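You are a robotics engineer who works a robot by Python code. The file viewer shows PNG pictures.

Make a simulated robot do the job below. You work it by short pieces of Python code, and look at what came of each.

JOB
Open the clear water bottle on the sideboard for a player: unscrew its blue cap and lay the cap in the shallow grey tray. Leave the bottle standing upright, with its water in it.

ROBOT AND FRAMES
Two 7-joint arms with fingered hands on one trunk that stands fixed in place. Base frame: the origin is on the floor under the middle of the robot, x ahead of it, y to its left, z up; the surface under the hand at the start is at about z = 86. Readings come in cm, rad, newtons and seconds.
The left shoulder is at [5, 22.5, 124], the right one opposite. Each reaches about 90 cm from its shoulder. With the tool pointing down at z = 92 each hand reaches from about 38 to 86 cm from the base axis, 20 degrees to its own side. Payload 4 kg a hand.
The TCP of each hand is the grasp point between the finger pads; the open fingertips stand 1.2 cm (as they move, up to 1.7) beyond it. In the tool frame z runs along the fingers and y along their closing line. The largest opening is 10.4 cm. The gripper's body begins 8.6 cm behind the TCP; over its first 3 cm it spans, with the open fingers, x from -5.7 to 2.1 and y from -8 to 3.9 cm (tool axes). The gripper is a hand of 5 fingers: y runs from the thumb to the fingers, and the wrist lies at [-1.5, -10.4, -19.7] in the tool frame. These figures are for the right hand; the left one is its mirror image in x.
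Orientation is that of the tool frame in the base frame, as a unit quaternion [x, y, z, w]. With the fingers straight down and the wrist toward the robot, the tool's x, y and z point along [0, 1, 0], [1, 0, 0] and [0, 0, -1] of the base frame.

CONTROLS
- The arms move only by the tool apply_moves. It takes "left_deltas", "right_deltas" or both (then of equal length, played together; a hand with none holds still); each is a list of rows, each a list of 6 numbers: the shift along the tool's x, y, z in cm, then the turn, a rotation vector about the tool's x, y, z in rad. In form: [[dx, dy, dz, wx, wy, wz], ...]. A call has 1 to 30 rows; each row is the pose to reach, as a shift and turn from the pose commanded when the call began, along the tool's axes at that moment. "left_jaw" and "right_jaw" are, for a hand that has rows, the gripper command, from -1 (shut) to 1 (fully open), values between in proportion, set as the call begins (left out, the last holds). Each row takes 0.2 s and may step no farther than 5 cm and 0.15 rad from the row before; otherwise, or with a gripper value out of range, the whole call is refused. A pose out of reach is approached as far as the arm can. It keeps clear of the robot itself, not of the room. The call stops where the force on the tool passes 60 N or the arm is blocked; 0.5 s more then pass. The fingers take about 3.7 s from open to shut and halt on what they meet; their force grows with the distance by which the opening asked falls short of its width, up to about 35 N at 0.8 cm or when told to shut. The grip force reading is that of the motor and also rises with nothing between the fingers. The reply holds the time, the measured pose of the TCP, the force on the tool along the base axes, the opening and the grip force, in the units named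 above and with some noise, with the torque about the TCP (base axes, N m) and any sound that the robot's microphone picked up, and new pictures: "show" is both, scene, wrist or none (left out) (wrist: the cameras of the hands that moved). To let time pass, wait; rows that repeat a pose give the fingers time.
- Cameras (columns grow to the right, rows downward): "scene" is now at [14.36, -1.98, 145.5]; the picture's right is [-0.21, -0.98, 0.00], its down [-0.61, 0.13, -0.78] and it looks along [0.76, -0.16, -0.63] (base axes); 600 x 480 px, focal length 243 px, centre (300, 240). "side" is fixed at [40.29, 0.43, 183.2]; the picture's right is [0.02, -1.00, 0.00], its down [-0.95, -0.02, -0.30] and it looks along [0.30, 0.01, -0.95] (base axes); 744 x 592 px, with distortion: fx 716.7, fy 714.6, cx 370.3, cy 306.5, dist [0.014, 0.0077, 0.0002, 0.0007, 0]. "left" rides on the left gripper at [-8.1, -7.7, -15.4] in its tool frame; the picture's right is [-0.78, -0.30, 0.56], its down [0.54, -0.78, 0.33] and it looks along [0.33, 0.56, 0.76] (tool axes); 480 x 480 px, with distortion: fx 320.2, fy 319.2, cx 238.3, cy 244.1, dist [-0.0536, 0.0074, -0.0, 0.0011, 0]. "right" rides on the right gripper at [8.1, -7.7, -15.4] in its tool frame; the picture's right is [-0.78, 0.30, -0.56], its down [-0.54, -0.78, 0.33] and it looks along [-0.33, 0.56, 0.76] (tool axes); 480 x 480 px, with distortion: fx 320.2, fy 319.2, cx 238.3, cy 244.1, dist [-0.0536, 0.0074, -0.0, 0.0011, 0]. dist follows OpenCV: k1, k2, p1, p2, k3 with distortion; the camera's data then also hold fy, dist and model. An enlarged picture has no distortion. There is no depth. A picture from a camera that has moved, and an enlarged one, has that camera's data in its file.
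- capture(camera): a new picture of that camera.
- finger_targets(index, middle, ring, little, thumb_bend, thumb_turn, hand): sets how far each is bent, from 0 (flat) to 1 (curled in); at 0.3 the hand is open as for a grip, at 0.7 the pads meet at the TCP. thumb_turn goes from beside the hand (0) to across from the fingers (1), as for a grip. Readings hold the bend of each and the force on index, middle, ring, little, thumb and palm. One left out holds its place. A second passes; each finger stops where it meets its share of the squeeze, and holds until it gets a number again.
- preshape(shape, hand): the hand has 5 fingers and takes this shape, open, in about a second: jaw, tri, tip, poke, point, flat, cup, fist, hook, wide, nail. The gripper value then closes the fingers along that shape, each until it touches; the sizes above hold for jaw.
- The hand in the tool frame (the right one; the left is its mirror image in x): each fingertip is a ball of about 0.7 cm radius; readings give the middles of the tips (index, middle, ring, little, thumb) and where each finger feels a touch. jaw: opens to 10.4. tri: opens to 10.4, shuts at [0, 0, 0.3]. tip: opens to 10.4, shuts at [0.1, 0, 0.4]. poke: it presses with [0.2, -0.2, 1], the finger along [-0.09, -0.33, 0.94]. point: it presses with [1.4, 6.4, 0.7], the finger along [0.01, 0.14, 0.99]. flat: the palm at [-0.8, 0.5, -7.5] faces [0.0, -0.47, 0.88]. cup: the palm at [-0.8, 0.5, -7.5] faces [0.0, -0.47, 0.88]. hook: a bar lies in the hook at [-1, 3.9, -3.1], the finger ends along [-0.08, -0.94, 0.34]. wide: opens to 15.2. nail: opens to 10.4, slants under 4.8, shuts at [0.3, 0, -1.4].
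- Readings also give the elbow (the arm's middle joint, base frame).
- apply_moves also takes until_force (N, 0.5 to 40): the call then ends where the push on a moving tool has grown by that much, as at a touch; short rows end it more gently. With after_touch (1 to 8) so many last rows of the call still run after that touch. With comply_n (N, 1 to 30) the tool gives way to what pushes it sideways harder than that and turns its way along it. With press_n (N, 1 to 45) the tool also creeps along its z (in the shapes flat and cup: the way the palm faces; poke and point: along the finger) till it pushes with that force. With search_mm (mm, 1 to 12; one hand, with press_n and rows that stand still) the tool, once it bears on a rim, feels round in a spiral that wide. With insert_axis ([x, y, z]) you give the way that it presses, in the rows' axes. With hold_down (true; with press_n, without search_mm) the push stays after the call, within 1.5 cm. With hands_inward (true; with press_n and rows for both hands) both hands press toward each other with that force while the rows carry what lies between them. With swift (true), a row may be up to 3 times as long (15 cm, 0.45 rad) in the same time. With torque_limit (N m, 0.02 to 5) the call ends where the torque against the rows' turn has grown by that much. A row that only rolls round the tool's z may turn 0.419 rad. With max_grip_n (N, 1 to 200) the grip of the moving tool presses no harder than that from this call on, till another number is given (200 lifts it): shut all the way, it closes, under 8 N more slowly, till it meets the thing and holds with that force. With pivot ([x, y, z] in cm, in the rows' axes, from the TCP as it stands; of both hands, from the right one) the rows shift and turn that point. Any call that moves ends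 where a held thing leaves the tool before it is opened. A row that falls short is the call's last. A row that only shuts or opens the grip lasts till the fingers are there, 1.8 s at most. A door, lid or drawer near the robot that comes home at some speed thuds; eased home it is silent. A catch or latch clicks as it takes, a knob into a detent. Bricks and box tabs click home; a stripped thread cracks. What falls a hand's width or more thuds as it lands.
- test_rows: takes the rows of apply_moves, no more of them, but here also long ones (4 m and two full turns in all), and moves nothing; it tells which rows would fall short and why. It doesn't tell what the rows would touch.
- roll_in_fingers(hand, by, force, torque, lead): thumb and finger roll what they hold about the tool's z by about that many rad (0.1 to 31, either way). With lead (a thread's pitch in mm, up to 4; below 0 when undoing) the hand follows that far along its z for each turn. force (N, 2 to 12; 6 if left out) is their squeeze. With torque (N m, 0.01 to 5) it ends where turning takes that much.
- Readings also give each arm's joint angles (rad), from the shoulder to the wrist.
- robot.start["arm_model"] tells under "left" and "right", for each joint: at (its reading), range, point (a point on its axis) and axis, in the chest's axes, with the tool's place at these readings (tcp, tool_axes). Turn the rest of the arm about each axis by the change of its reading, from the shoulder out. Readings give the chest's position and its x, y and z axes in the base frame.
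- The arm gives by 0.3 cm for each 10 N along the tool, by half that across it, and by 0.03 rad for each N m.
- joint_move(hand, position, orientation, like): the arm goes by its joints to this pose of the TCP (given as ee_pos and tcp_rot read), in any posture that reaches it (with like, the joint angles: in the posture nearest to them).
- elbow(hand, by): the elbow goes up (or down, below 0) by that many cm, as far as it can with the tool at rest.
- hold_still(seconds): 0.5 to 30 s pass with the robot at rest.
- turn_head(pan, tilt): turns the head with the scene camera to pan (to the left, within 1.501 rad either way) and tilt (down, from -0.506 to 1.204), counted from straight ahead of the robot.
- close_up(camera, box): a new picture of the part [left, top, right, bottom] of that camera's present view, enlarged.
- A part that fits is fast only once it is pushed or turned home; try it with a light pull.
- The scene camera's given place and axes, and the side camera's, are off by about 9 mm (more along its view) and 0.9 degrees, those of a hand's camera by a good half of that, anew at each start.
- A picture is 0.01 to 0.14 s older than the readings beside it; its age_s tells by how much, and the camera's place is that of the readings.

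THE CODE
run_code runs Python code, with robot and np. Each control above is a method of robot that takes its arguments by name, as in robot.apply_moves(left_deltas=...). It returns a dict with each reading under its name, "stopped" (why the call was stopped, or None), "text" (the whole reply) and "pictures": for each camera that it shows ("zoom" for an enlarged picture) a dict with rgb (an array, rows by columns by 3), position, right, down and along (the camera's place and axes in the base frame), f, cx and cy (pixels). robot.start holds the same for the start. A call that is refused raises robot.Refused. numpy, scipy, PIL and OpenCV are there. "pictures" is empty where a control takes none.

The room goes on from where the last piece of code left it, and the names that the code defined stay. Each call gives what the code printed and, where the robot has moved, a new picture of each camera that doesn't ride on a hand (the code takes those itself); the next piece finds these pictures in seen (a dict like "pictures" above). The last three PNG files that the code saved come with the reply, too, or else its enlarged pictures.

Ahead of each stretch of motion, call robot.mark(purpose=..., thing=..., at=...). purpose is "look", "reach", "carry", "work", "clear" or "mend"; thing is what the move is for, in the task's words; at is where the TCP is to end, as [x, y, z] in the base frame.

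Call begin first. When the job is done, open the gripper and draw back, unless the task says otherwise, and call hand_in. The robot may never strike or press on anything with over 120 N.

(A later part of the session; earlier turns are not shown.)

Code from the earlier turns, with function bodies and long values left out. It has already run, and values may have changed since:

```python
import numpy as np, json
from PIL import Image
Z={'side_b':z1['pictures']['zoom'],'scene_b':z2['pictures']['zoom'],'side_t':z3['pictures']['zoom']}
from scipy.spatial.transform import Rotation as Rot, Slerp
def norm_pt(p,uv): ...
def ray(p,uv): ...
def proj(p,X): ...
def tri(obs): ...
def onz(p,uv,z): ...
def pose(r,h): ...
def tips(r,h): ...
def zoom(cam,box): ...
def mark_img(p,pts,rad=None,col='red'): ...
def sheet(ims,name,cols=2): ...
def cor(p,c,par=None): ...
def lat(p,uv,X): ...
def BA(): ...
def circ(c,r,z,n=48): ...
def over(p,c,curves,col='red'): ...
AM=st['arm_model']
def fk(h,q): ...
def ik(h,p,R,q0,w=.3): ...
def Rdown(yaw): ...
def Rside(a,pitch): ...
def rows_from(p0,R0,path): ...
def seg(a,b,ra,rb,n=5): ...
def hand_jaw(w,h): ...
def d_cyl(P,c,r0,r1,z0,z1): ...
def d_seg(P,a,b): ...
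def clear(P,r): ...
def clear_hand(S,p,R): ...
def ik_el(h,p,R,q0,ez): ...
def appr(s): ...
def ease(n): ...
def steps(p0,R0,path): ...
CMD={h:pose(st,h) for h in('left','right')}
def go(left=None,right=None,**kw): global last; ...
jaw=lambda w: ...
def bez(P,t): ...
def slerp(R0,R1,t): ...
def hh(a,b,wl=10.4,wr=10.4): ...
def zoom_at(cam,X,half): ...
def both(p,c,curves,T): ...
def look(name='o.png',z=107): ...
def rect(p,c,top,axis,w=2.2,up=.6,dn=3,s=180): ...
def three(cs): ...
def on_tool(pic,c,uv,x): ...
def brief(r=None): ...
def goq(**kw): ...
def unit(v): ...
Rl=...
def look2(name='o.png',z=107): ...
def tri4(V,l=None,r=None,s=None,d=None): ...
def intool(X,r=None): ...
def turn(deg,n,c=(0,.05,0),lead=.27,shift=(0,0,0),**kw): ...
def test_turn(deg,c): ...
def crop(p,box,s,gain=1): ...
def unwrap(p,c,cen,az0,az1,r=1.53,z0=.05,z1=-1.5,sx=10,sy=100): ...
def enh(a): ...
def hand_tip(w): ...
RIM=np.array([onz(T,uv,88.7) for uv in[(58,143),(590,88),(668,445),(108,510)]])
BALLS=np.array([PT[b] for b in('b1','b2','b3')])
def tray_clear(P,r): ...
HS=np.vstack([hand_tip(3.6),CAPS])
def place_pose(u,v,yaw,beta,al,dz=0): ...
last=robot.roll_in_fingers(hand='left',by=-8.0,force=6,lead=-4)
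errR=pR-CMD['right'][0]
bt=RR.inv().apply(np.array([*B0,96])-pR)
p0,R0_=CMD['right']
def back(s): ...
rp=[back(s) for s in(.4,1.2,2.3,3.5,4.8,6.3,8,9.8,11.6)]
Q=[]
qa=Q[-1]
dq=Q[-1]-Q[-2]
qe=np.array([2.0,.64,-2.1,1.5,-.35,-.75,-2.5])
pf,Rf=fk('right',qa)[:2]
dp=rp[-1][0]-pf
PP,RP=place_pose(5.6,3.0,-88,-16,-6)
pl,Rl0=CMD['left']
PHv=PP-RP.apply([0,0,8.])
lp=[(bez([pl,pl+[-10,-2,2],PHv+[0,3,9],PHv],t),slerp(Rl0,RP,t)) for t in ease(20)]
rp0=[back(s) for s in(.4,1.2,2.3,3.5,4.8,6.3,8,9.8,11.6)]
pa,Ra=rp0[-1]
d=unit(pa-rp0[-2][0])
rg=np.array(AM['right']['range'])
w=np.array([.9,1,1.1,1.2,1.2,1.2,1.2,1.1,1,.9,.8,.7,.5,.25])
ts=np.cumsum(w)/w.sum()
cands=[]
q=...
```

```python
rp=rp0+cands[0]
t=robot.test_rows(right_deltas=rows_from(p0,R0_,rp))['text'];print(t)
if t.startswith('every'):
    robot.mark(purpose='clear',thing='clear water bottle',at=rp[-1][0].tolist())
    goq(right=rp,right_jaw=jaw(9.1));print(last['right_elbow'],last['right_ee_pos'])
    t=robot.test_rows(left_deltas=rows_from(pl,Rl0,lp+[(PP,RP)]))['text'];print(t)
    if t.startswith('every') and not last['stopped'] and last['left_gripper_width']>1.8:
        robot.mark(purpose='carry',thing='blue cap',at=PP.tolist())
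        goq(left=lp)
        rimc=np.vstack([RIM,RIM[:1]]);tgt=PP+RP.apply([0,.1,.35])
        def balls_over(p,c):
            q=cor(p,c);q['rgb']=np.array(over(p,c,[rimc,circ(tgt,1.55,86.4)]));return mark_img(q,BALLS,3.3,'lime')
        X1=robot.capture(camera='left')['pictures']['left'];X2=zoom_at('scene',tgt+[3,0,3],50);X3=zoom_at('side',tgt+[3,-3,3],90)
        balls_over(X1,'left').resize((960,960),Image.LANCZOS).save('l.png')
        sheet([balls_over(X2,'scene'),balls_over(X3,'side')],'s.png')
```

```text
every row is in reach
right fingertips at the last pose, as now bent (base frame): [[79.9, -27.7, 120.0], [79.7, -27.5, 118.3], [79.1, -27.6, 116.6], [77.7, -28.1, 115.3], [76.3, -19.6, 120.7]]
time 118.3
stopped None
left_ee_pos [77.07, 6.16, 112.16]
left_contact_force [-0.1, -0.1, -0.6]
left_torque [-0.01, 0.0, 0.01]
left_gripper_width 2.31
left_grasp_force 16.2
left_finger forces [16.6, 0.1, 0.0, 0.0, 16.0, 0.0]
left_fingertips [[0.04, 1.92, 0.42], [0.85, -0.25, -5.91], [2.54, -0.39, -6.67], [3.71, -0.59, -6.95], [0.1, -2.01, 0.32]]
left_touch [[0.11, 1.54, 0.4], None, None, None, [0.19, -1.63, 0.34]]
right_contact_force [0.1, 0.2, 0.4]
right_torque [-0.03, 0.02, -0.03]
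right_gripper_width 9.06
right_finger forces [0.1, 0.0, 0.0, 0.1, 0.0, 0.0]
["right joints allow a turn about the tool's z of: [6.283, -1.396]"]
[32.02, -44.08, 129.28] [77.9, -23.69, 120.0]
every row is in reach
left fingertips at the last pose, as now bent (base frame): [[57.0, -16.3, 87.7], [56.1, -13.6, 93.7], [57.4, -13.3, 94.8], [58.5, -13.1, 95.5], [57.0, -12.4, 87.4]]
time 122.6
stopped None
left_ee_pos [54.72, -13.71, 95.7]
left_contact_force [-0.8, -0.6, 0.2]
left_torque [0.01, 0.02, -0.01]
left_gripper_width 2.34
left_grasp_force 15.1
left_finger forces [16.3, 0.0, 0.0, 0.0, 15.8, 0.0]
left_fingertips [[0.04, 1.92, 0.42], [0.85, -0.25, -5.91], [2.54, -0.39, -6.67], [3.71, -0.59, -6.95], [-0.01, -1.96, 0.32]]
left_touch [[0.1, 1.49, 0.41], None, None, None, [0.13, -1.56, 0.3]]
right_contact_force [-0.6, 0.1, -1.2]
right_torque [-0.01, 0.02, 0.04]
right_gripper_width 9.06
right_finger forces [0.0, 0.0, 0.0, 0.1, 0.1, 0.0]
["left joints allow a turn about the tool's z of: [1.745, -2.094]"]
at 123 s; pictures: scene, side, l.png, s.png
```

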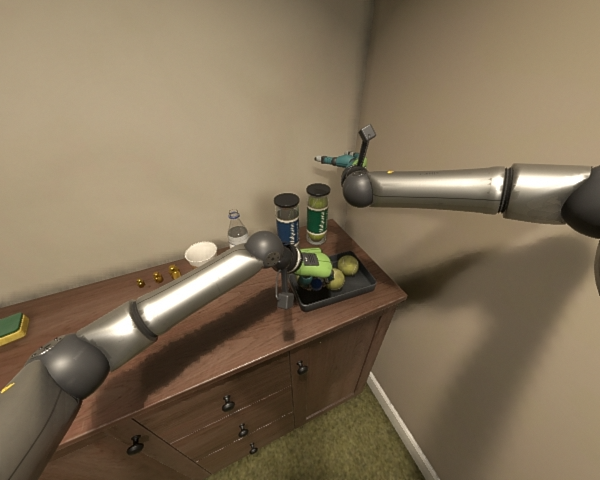

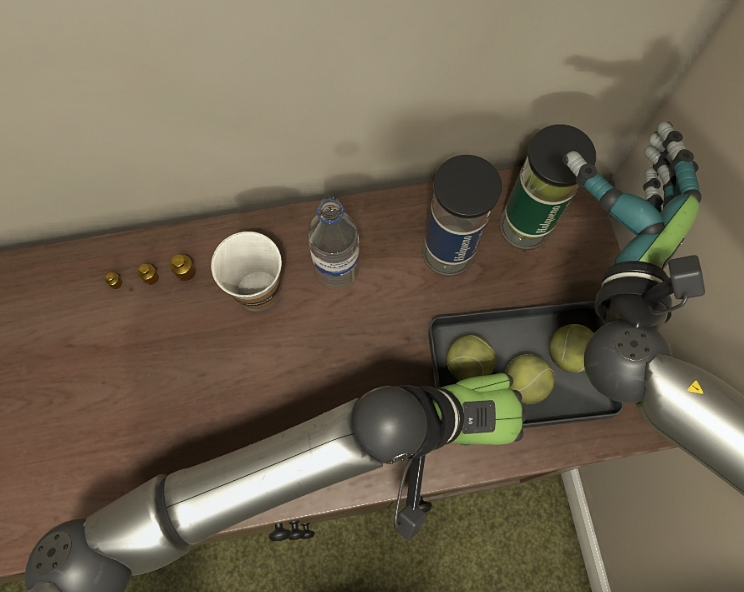

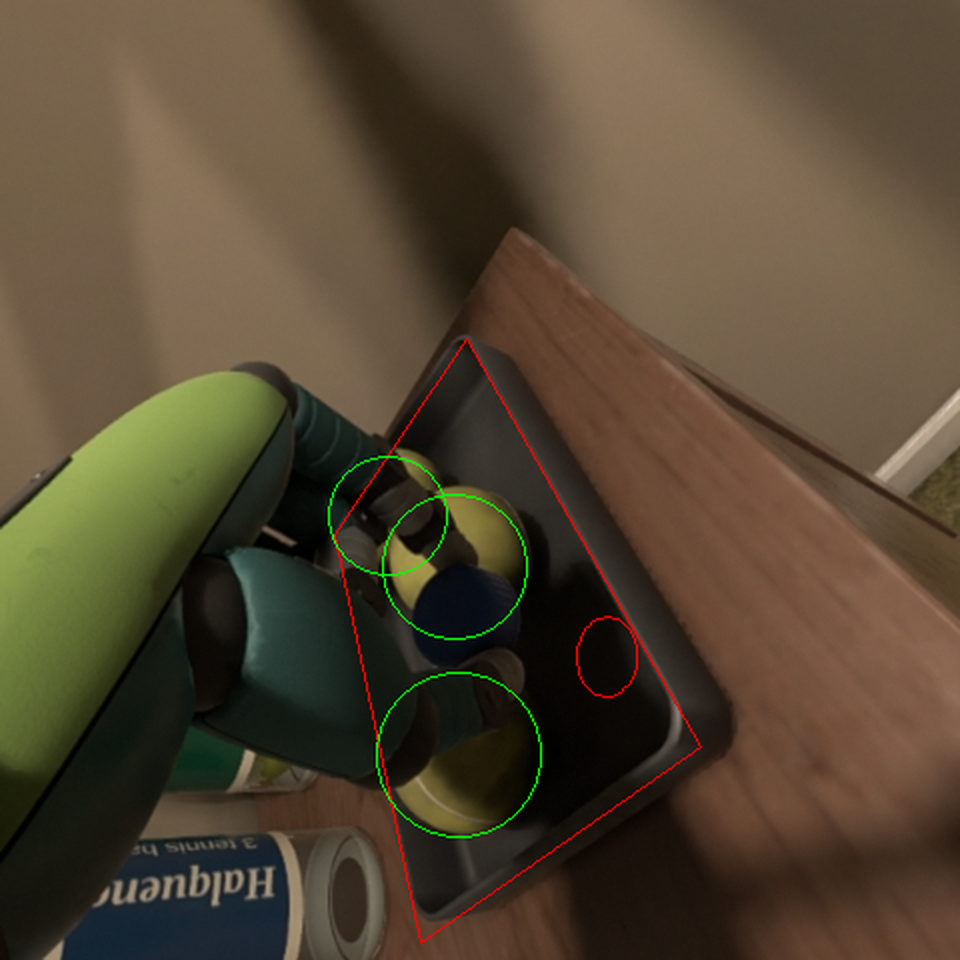

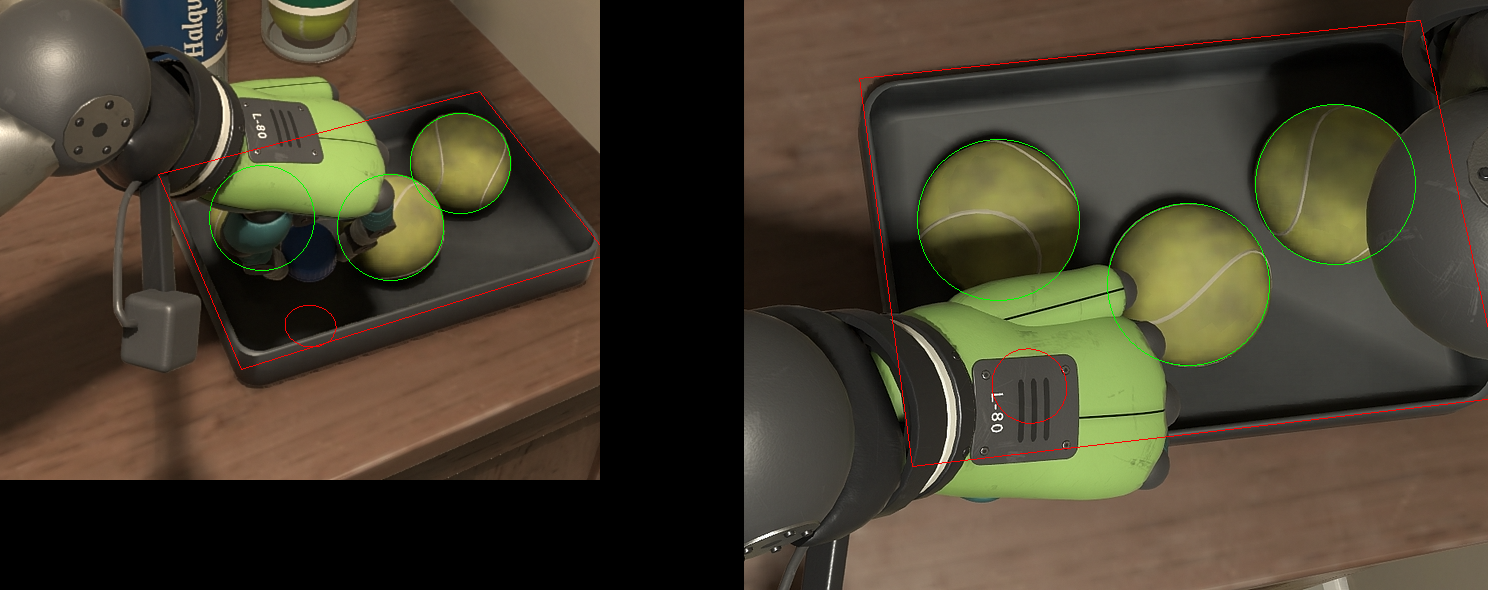

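```python
p0,R0_=CMD['left'];err=pose(last,'left')[0]-p0;print(err)
PP,RP=place_pose(5.5,3.1,-88,-16,-6)
P1=PP+[0,0,1.0]
lp1=[(bez([p0,p0+[1.5,-.4,-2.5],P1+[0,0,2.5],P1-err*.6],t),RP) for t in ease(7)]
print([np.round(tray_clear(p+err*.6+R.apply(HS[:,:3]),HS[:,3]),1).tolist() for p,R in lp1])
robot.mark(purpose='carry',thing='blue cap',at=PP.tolist())
lp2=[(P1-err*.6-[0,0,d],RP) for d in(.3,.55,.75,.95,1.1,1.25)]
goq(left=lp1+lp2,until_force=2.5)
tgt=PP+RP.apply([0,.1,.35])
def look3():
    a=zoom_at('left',tgt,110);b=zoom_at('scene',tgt+[2,0,2],40)
    g=lambda p:(255*(p['rgb']/255.)**.55).astype(np.uint8)
    sheet([Image.fromarray(g(a)).resize((800,800),Image.LANCZOS),Image.fromarray(g(b)).resize((800,640),Image.LANCZOS)],'o.png');return a,b
Y1=look3()
```

```text
[ 0.12 -0.12  0.2 ]
[[4.7, 4.6], [3.5, 3.5], [2.5, 2.6], [1.8, 1.9], [1.3, 1.4], [1.0, 0.9], [0.9, 0.6]]
time 127.3
stopped stopped in row 13 (left hand): the force on the tool changed by as much as was asked; the commanded pose now lies on the row's line, as far along as the tool got
left_ee_pos [56.93, -14.25, 87.96]
left_contact_force [0.0, -0.2, 0.2]
left_torque [0.01, 0.0, 0.01]
left_gripper_width 2.34
left_grasp_force 15.7
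left_finger forces [16.5, 0.0, 0.0, 0.1, 16.8, 0.1]
left_fingertips [[0.04, 1.92, 0.42], [0.85, -0.25, -5.91], [2.54, -0.39, -6.67], [3.71, -0.59, -6.95], [-0.01, -1.96, 0.32]]
left_touch [[0.09, 1.5, 0.43], None, None, None, [0.08, -1.63, 0.26]]
right_contact_force [0.1, 0.0, 0.3]
right_torque [-0.01, 0.01, -0.03]
right_gripper_width 9.06
right_finger forces [0.0, 0.0, 0.0, 0.0, 0.0, 0.0]
["left joints allow a turn about the tool's z of: [1.396, -1.571]", "stopped in row 13 (left hand): the force on the tool changed by as much as was asked; the commanded pose now lies on the row's line, as far along as the tool got"]
at 127 s; pictures: scene, side, o.png
```

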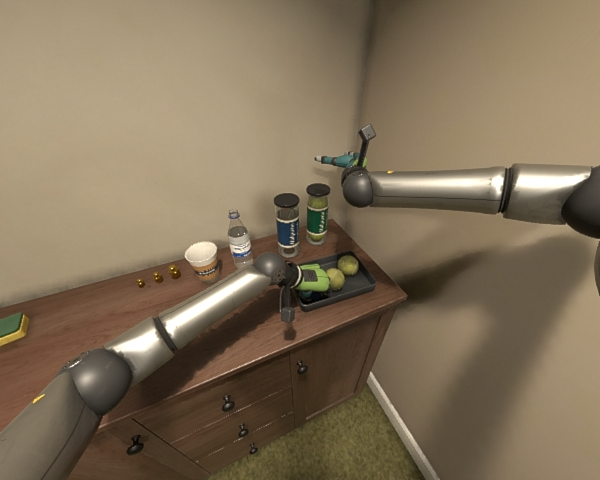

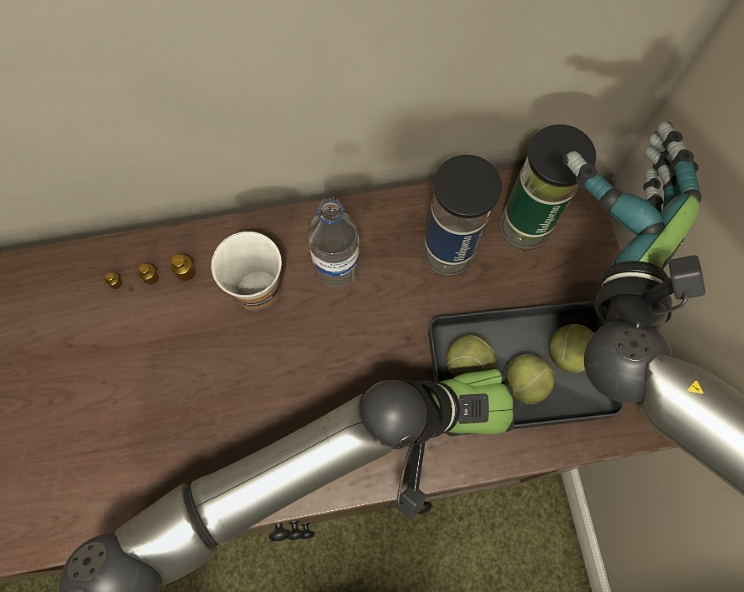

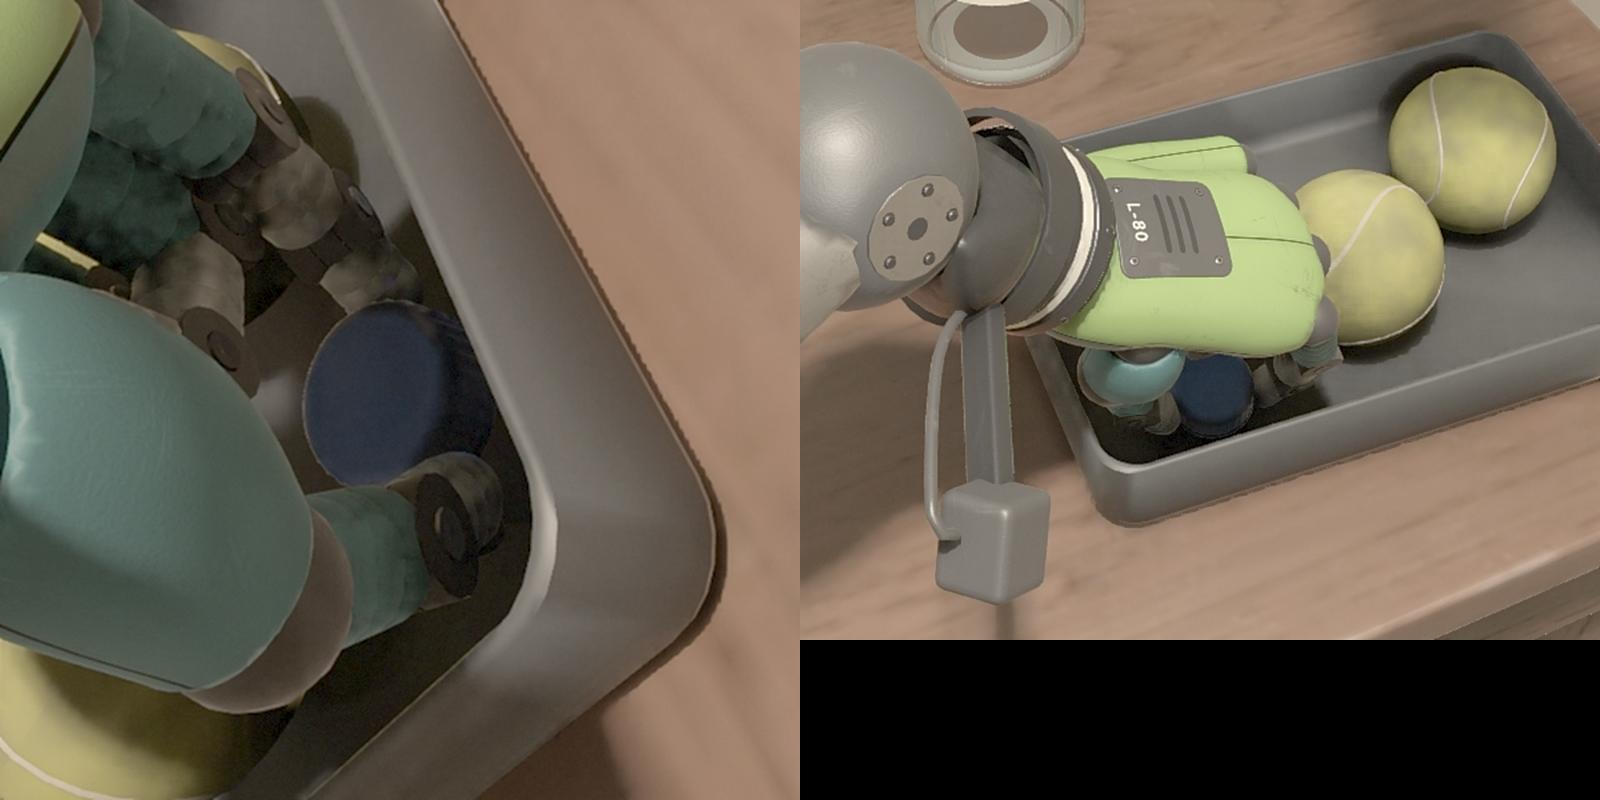

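```python
p0,R0_=CMD['left'];PEL=np.array([52,-4,106.])
robot.mark(purpose='clear',thing='blue cap',at=PEL.tolist())
goq(left=[(p0,R0_)],left_jaw=jaw(3.6))
Y2=look3()
```

```text
time 128.8
stopped None
left_ee_pos [56.94, -14.24, 87.99]
left_contact_force [-0.2, -0.4, 1.6]
left_torque [0.01, 0.01, 0.0]
left_gripper_width 3.69
left_grasp_force 0.1
left_finger forces [0.1, 0.0, 0.0, 0.0, 1.2, 0.1]
left_fingertips [[-0.01, 2.49, 0.4], [0.82, -0.35, -4.74], [2.53, -0.71, -5.67], [3.67, -0.68, -6.44], [0.03, -2.67, 0.28]]
left_touch [None, None, None, None, [-0.33, -3.01, 1.2]]
right_contact_force [0.2, -0.1, -0.2]
right_torque [0.02, 0.03, 0.01]
right_gripper_width 9.06
right_finger forces [0.0, 0.0, 0.1, 0.0, 0.0, 0.1]
["left joints allow a turn about the tool's z of: [1.396, -1.571]"]
at 129 s; pictures: scene, side, o.png
```

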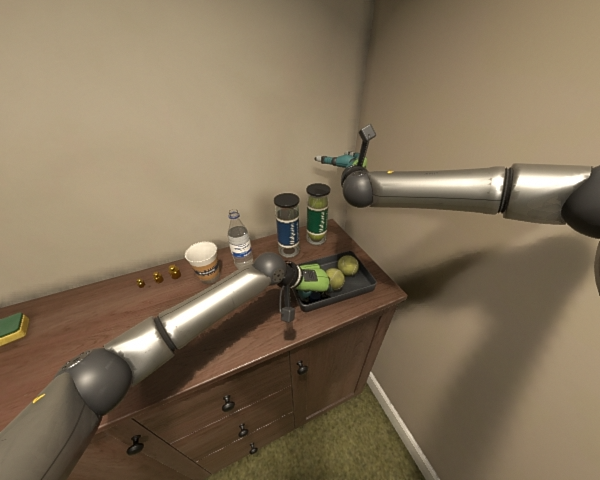

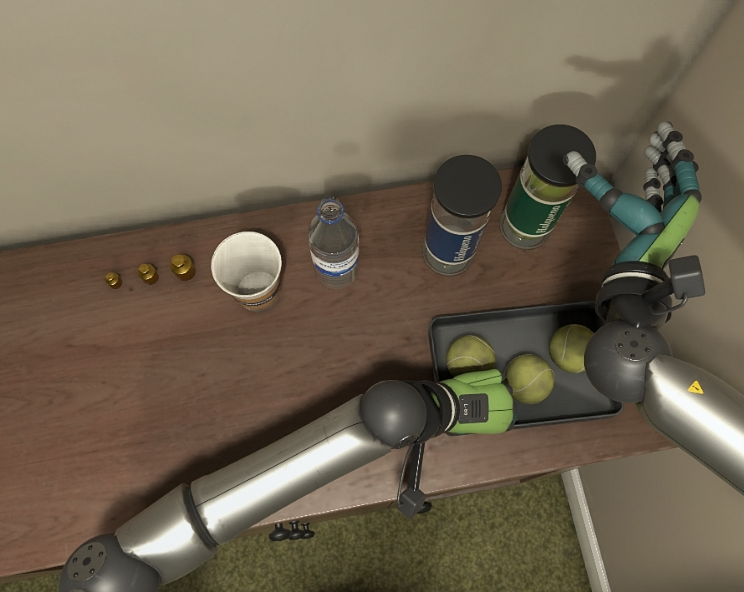

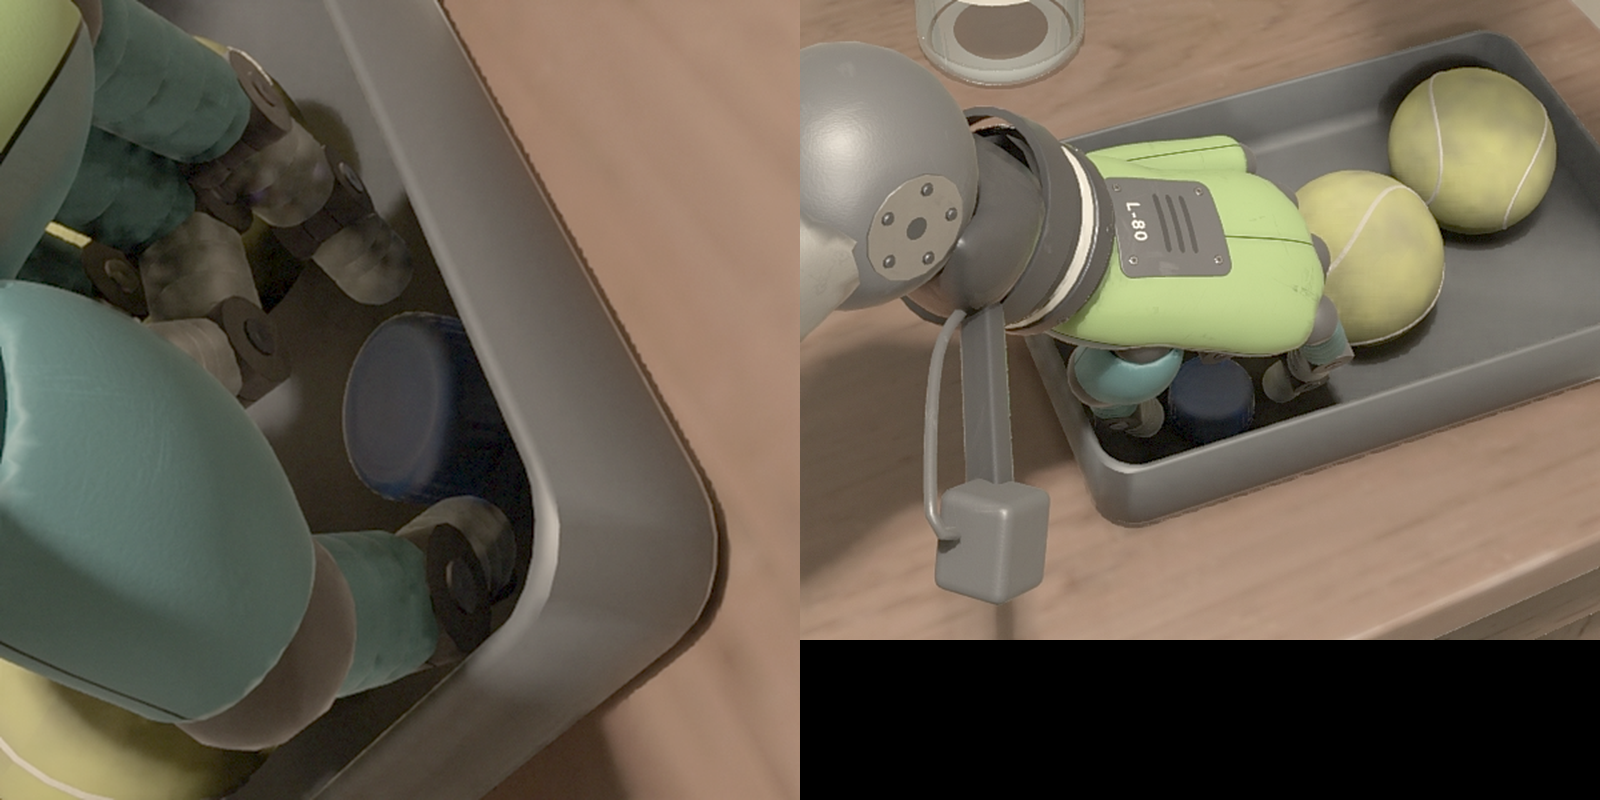

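```python
p0,R0_=CMD['left'];p1=p0+[-1.2,.5,8]
goq(left=[(bez([p0,p0+[0,0,4],p1],t),R0_) for t in(.08,.25,.5,.78,1)])
PEL=np.array([54,0,110.])
lp=[(bez([p1,p1+[-1,2,8],PEL],t),slerp(R0_,Rl(-60,-5),t)) for t in ease(10)]
t=robot.test_rows(left_deltas=rows_from(*CMD['left'],lp))['text'];print(t,steps(*CMD['left'],lp),min(hh(x,CMD['right'],10,9) for x in lp))
if t.startswith('every') and not last['stopped']:
    robot.mark(purpose='clear',thing='blue cap',at=PEL.tolist())
    goq(left=lp,left_jaw=1)
F1=zoom('side',[410,270,650,460]);F2=zoom('side',[250,170,410,310]);F3=zoom('scene',[190,195,290,285])
sheet([Image.fromarray(x['rgb']) for x in(Z['side_t'],F1,Z['side_b'],F2)],'o.png')
sheet([Image.fromarray(x['rgb']) for x in(Z['scene_b'],F3)],'s.png')
```

```text
time 130.3
stopped None
left_ee_pos [55.55, -13.57, 95.82]
left_contact_force [-0.1, -0.8, 0.6]
left_torque [0.02, 0.02, 0.01]
left_gripper_width 3.35
left_grasp_force 0.0
left_finger forces [0.1, 0.0, 0.0, 0.0, 0.1, 0.0]
left_fingertips [[-0.01, 2.49, 0.4], [0.78, -0.39, -4.65], [2.54, -0.77, -5.52], [3.7, -0.94, -6.08], [0.05, -2.68, 0.42]]
left_touch None
right_contact_force [-0.1, 0.1, -0.3]
right_torque [0.0, -0.01, 0.02]
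right_gripper_width 9.06
right_finger forces [0.0, 0.0, 0.0, 0.1, 0.0, 0.0]
["left joints allow a turn about the tool's z of: [1.745, -2.094]"]
every row is in reach
left fingertips at the last pose, as now bent (base frame): [[55.3, -2.1, 109.5], [54.2, 0.6, 114.7], [55.4, 1.7, 115.6], [56.3, 2.4, 116.3], [52.7, 2.4, 109.5]] (np.float64(2.96), 0.069) 8.4
time 132.8
stopped None
left_ee_pos [53.9, 0.09, 109.83]
left_contact_force [0.1, 1.2, -0.4]
left_torque [-0.03, 0.03, 0.03]
left_gripper_width 9.0
left_grasp_force 0.1
left_finger forces [0.0, 0.1, 0.0, 0.1, 0.1, 0.0]
left_fingertips [[0.06, 5.86, 0.24], [0.78, -0.39, -4.65], [2.54, -0.77, -5.52], [3.7, -0.94, -6.08], [-0.14, -5.94, 0.17]]
left_touch None
right_contact_force [0.7, -1.5, 0.5]
right_torque [-0.03, 0.01, 0.02]
right_gripper_width 9.06
right_finger forces [0.0, 0.0, 0.0, 0.0, 0.0, 0.1]
["left joints allow a turn about the tool's z of: [2.793, -2.967]"]
at 133 s; pictures: scene, side, o.png, s.png
```

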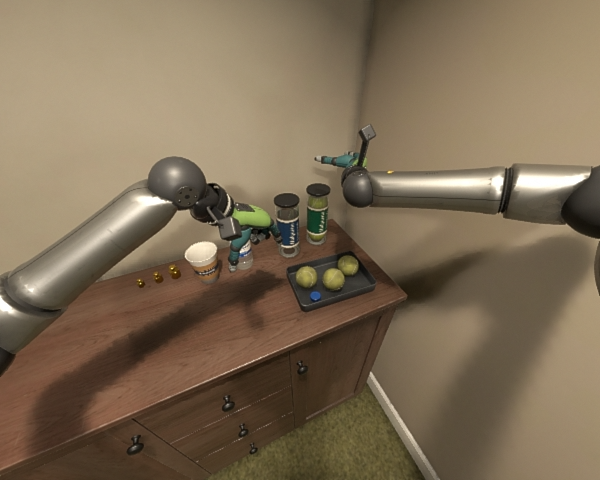

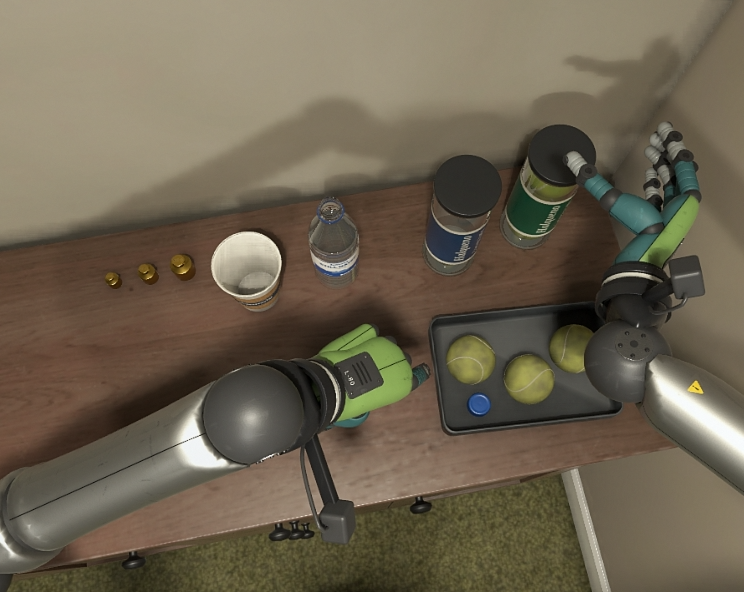

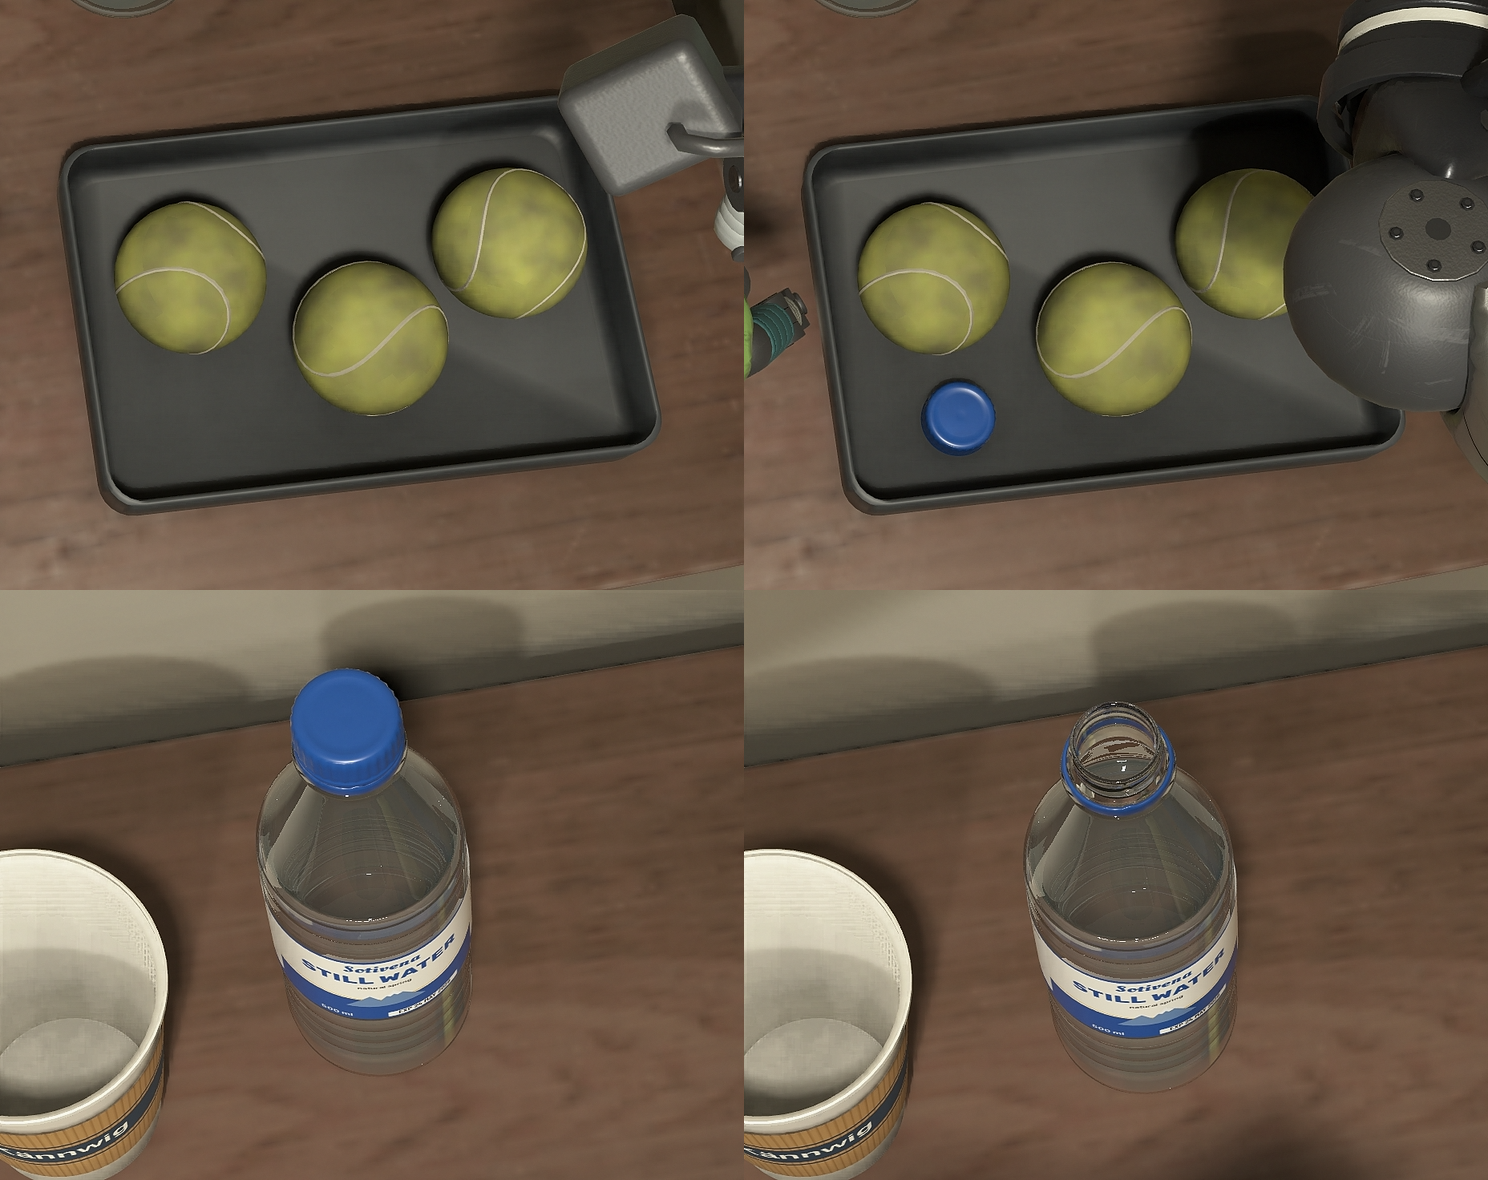

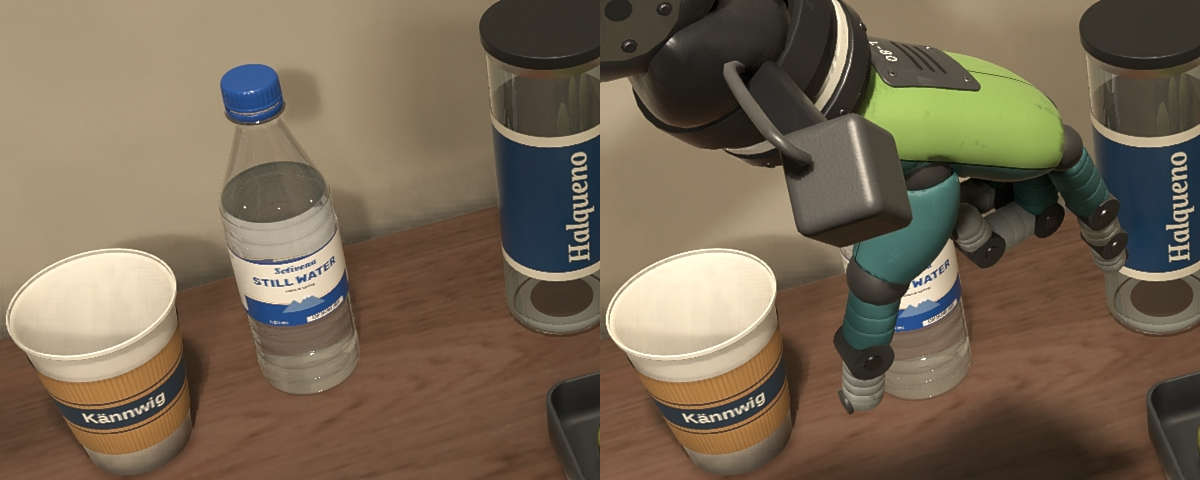

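Request:
hand_in()

```text
Handed in.
```

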